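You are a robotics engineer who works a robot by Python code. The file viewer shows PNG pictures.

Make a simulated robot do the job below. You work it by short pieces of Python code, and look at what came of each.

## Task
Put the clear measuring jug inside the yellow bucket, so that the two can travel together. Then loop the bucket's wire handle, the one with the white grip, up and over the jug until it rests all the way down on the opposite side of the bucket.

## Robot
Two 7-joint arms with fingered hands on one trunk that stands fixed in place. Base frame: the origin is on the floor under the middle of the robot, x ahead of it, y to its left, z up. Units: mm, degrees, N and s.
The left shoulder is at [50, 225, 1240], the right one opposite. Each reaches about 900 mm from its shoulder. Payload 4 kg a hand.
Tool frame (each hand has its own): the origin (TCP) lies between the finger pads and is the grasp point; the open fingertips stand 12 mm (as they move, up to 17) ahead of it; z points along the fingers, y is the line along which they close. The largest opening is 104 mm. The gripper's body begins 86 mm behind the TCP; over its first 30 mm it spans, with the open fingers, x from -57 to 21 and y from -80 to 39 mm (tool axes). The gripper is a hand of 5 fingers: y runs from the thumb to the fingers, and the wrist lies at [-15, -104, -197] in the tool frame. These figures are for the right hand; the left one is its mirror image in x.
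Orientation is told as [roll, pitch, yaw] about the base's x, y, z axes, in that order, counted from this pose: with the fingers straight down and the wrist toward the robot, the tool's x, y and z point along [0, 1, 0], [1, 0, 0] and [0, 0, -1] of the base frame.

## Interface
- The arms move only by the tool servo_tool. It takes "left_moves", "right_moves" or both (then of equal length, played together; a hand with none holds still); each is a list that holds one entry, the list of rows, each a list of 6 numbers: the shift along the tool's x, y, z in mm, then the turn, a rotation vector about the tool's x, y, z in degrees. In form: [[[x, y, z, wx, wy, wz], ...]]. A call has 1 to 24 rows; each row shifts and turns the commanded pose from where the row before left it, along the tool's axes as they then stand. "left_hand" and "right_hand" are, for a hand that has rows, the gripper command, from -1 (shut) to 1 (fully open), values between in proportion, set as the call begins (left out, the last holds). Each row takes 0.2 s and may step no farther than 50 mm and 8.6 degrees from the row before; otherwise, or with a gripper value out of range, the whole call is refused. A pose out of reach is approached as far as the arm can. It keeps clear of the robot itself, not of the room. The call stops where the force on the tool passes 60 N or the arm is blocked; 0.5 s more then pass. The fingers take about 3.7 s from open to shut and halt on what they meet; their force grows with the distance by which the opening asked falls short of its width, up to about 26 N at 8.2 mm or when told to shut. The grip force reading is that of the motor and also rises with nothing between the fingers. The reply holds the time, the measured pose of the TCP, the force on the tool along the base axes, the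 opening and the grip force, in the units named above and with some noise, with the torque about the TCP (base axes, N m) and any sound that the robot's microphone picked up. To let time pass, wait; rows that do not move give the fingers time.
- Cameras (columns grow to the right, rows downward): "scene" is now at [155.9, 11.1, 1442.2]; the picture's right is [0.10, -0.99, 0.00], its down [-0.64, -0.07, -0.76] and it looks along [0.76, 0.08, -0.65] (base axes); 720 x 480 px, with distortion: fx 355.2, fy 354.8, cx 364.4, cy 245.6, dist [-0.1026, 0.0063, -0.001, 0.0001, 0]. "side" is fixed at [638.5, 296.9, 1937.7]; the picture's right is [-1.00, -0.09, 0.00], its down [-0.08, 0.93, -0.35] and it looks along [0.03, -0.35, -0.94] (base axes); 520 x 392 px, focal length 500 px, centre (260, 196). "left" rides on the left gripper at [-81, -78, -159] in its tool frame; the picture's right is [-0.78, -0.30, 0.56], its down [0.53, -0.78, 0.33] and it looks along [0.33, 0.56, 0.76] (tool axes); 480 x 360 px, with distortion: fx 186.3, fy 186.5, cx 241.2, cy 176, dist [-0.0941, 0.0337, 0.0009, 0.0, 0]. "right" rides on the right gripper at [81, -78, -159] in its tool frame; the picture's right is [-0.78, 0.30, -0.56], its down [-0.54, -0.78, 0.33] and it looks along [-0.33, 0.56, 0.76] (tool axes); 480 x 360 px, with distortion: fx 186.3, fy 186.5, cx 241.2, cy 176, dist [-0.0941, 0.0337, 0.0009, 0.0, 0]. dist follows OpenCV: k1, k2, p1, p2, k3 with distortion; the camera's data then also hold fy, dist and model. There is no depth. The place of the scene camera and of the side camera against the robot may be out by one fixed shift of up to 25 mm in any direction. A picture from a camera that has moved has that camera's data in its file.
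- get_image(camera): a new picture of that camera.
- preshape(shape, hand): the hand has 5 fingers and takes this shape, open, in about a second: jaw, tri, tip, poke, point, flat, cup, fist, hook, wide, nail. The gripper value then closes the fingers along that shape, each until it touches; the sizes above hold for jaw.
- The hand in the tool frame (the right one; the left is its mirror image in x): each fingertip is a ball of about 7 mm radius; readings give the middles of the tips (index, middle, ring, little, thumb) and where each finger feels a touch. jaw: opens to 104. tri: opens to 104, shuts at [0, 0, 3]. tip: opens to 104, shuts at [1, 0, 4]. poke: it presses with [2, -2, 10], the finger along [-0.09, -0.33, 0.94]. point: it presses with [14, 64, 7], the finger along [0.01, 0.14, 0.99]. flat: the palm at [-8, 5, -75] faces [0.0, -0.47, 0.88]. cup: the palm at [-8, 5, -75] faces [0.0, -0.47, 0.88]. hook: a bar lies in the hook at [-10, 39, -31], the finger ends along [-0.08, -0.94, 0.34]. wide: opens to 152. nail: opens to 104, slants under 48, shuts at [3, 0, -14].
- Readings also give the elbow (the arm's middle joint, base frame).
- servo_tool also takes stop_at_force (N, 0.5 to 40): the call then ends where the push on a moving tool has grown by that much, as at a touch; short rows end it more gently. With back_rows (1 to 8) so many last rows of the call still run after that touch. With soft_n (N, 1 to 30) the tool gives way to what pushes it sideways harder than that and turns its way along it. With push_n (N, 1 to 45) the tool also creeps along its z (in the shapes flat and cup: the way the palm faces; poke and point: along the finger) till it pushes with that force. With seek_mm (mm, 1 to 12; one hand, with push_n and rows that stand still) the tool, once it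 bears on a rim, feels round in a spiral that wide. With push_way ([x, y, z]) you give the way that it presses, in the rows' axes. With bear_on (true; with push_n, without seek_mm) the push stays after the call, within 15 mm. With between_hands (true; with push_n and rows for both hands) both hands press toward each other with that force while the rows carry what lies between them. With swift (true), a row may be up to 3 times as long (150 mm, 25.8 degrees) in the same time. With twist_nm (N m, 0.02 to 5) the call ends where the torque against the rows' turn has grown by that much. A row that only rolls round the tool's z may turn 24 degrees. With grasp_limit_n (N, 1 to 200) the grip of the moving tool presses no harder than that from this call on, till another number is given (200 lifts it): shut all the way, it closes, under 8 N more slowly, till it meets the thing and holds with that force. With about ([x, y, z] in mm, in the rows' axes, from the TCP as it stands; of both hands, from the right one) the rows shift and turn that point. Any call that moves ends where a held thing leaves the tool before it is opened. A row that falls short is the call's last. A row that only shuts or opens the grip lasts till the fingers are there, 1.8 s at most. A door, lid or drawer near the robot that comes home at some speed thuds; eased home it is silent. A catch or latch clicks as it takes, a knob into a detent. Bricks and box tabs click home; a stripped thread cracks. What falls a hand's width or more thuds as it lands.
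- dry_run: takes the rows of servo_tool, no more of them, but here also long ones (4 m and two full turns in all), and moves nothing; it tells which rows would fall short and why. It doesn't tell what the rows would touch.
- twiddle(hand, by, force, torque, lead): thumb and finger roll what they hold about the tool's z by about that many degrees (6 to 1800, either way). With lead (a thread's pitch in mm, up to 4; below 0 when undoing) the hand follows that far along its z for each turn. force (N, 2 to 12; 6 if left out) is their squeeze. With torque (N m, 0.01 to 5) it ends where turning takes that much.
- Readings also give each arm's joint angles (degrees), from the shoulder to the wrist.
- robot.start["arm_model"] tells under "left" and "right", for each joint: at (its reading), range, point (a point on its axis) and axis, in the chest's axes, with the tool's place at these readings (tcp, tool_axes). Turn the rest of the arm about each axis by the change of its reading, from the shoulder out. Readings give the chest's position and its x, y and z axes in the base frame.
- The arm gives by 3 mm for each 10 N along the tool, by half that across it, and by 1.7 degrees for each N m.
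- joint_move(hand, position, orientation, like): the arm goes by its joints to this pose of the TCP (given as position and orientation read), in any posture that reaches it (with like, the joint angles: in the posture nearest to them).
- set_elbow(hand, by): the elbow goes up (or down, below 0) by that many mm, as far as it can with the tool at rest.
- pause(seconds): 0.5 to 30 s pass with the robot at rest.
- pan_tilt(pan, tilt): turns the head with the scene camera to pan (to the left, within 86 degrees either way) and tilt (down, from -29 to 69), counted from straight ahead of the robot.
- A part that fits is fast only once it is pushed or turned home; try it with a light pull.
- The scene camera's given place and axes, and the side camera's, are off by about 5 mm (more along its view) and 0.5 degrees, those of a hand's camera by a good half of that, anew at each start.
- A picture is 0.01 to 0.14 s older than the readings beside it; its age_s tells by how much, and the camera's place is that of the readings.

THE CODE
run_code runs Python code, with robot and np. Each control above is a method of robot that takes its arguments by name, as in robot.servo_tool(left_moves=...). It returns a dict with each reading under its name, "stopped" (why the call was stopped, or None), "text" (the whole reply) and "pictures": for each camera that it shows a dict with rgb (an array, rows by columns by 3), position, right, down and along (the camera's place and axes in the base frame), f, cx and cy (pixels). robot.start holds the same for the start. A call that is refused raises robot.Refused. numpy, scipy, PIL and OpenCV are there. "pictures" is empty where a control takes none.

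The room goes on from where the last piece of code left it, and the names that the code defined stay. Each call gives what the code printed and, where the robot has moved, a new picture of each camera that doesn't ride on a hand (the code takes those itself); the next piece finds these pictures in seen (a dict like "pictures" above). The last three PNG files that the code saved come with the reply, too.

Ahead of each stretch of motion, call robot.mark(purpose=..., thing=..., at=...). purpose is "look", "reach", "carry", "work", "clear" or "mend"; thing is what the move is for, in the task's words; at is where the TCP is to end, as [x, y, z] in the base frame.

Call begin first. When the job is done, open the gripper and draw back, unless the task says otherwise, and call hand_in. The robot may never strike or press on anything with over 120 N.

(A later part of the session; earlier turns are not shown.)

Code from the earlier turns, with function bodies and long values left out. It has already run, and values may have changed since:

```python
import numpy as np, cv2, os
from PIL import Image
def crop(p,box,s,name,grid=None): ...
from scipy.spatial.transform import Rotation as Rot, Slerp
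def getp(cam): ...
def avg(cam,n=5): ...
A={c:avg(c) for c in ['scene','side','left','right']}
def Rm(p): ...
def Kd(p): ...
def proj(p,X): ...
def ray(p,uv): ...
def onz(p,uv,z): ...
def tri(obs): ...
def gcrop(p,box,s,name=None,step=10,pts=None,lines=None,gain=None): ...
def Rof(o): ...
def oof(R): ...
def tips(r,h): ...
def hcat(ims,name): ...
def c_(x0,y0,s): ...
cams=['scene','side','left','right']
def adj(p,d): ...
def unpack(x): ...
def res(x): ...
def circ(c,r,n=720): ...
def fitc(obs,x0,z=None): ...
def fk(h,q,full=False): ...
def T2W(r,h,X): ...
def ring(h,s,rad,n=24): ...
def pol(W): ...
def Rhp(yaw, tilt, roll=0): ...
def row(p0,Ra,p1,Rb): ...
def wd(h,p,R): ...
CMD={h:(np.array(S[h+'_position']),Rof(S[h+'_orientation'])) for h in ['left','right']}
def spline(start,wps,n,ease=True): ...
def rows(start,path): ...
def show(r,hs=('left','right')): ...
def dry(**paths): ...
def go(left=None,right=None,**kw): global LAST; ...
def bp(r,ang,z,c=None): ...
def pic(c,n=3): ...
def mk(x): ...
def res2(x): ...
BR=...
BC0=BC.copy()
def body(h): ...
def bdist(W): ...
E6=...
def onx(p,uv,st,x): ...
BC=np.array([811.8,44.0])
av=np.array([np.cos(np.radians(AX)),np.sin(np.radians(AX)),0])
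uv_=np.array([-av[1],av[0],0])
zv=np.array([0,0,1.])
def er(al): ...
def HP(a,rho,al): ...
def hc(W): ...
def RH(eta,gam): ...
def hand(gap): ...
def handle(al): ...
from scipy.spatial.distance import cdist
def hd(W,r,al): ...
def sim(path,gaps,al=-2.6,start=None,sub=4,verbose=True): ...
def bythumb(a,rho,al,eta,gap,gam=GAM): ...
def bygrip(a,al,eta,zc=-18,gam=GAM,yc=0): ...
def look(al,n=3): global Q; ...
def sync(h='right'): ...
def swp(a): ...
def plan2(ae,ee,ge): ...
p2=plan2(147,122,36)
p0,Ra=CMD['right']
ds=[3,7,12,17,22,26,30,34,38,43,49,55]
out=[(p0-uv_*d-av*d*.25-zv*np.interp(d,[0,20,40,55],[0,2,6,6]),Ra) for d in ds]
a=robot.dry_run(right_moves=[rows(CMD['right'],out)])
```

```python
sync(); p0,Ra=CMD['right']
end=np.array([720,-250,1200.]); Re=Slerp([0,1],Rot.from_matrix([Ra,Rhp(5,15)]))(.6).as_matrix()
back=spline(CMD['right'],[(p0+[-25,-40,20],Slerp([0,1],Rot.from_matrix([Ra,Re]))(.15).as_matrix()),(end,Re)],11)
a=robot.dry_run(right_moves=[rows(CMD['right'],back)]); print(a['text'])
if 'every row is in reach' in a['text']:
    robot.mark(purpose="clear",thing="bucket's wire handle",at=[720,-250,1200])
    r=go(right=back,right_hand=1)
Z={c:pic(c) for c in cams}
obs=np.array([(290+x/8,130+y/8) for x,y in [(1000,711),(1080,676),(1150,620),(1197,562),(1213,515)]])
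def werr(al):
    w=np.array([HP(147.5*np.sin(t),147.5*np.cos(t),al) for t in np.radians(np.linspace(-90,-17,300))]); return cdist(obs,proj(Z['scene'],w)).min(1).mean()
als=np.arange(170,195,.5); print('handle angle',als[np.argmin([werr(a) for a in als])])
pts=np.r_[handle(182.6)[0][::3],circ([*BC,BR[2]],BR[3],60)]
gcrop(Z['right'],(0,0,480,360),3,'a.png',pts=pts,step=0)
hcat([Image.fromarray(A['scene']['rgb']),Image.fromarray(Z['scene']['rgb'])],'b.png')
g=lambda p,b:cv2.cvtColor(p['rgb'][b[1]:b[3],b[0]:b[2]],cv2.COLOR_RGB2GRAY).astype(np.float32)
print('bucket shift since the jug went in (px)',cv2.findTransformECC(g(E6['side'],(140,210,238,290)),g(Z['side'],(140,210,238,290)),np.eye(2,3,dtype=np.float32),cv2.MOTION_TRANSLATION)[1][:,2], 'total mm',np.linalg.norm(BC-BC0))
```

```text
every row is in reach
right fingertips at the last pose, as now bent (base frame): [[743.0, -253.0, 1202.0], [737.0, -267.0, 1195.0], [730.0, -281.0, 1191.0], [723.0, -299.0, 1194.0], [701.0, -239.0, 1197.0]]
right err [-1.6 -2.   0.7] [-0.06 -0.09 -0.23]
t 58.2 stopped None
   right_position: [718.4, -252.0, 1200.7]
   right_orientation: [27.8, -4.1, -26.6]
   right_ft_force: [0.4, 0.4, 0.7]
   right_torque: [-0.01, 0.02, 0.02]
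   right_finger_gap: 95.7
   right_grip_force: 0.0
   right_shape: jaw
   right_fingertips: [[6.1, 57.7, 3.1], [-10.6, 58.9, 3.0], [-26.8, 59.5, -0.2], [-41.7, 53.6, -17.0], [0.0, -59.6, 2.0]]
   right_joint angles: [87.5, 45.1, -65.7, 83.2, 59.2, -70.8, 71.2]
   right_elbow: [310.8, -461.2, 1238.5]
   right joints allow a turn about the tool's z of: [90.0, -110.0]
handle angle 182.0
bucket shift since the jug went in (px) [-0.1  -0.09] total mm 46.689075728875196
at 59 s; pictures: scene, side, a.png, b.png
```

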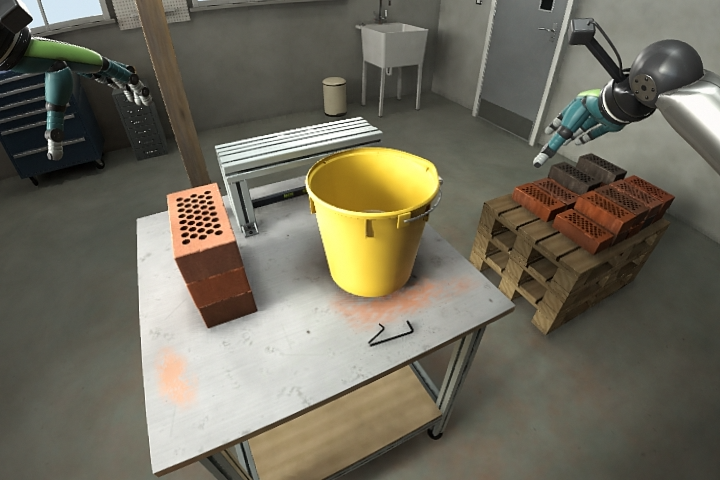

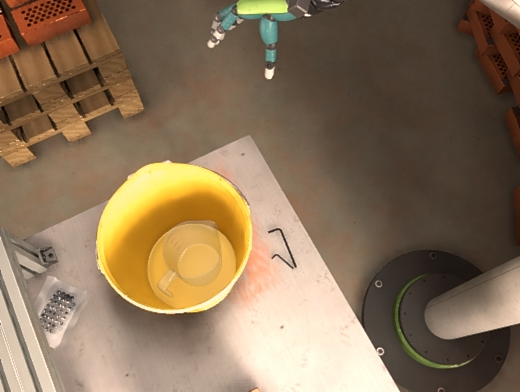

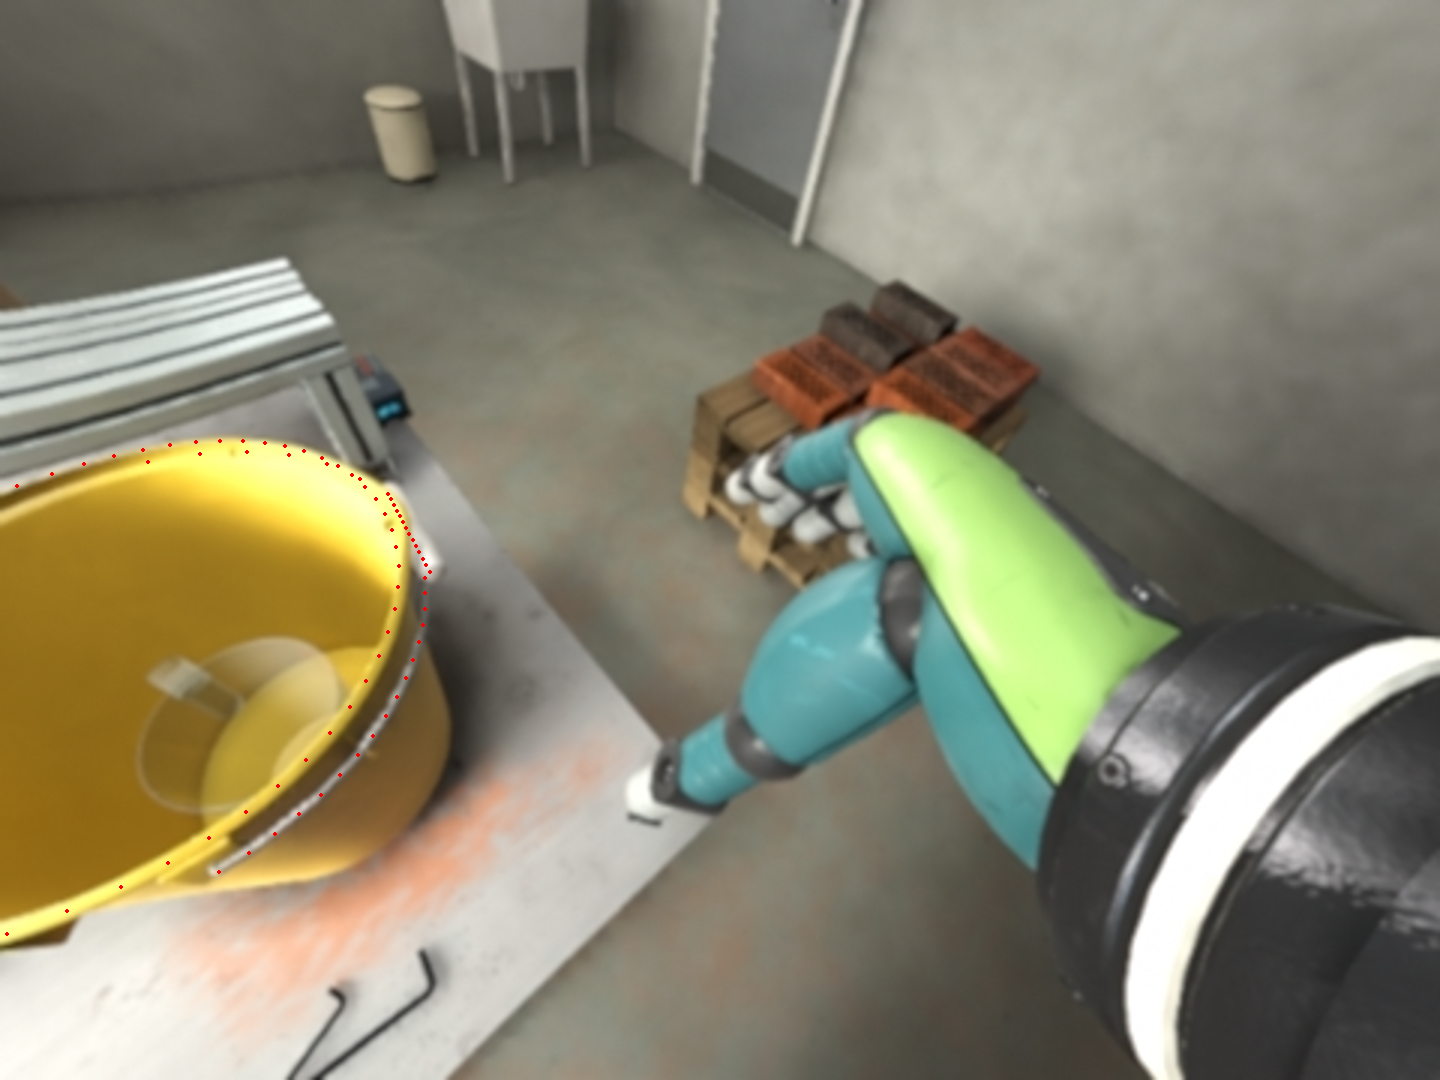

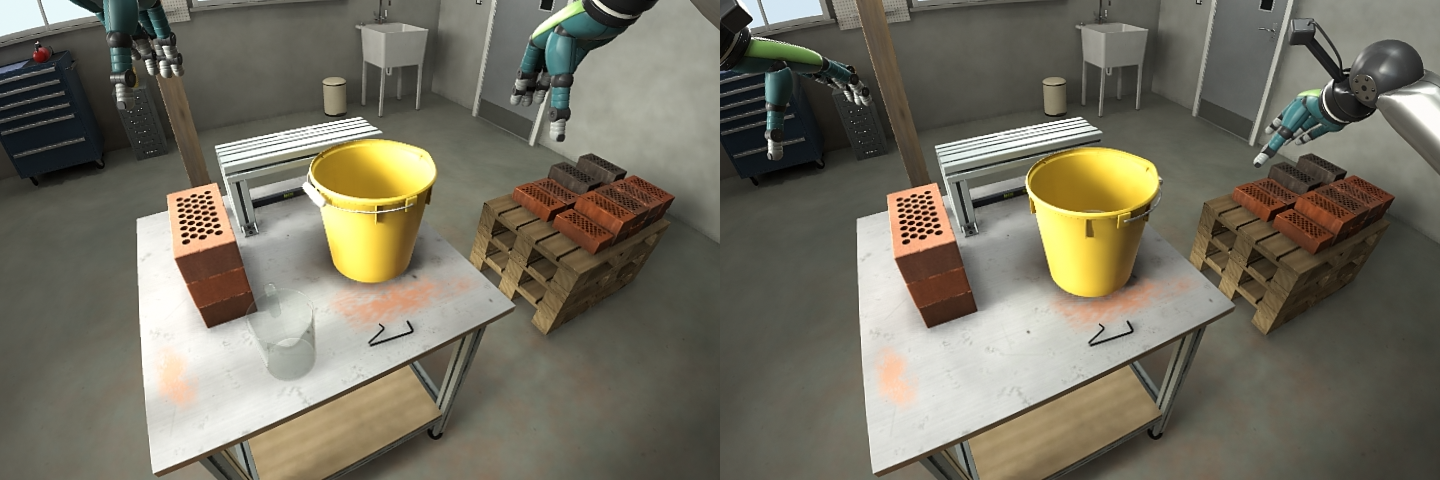

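Request:
hand_in()

```text
Handed in.
```

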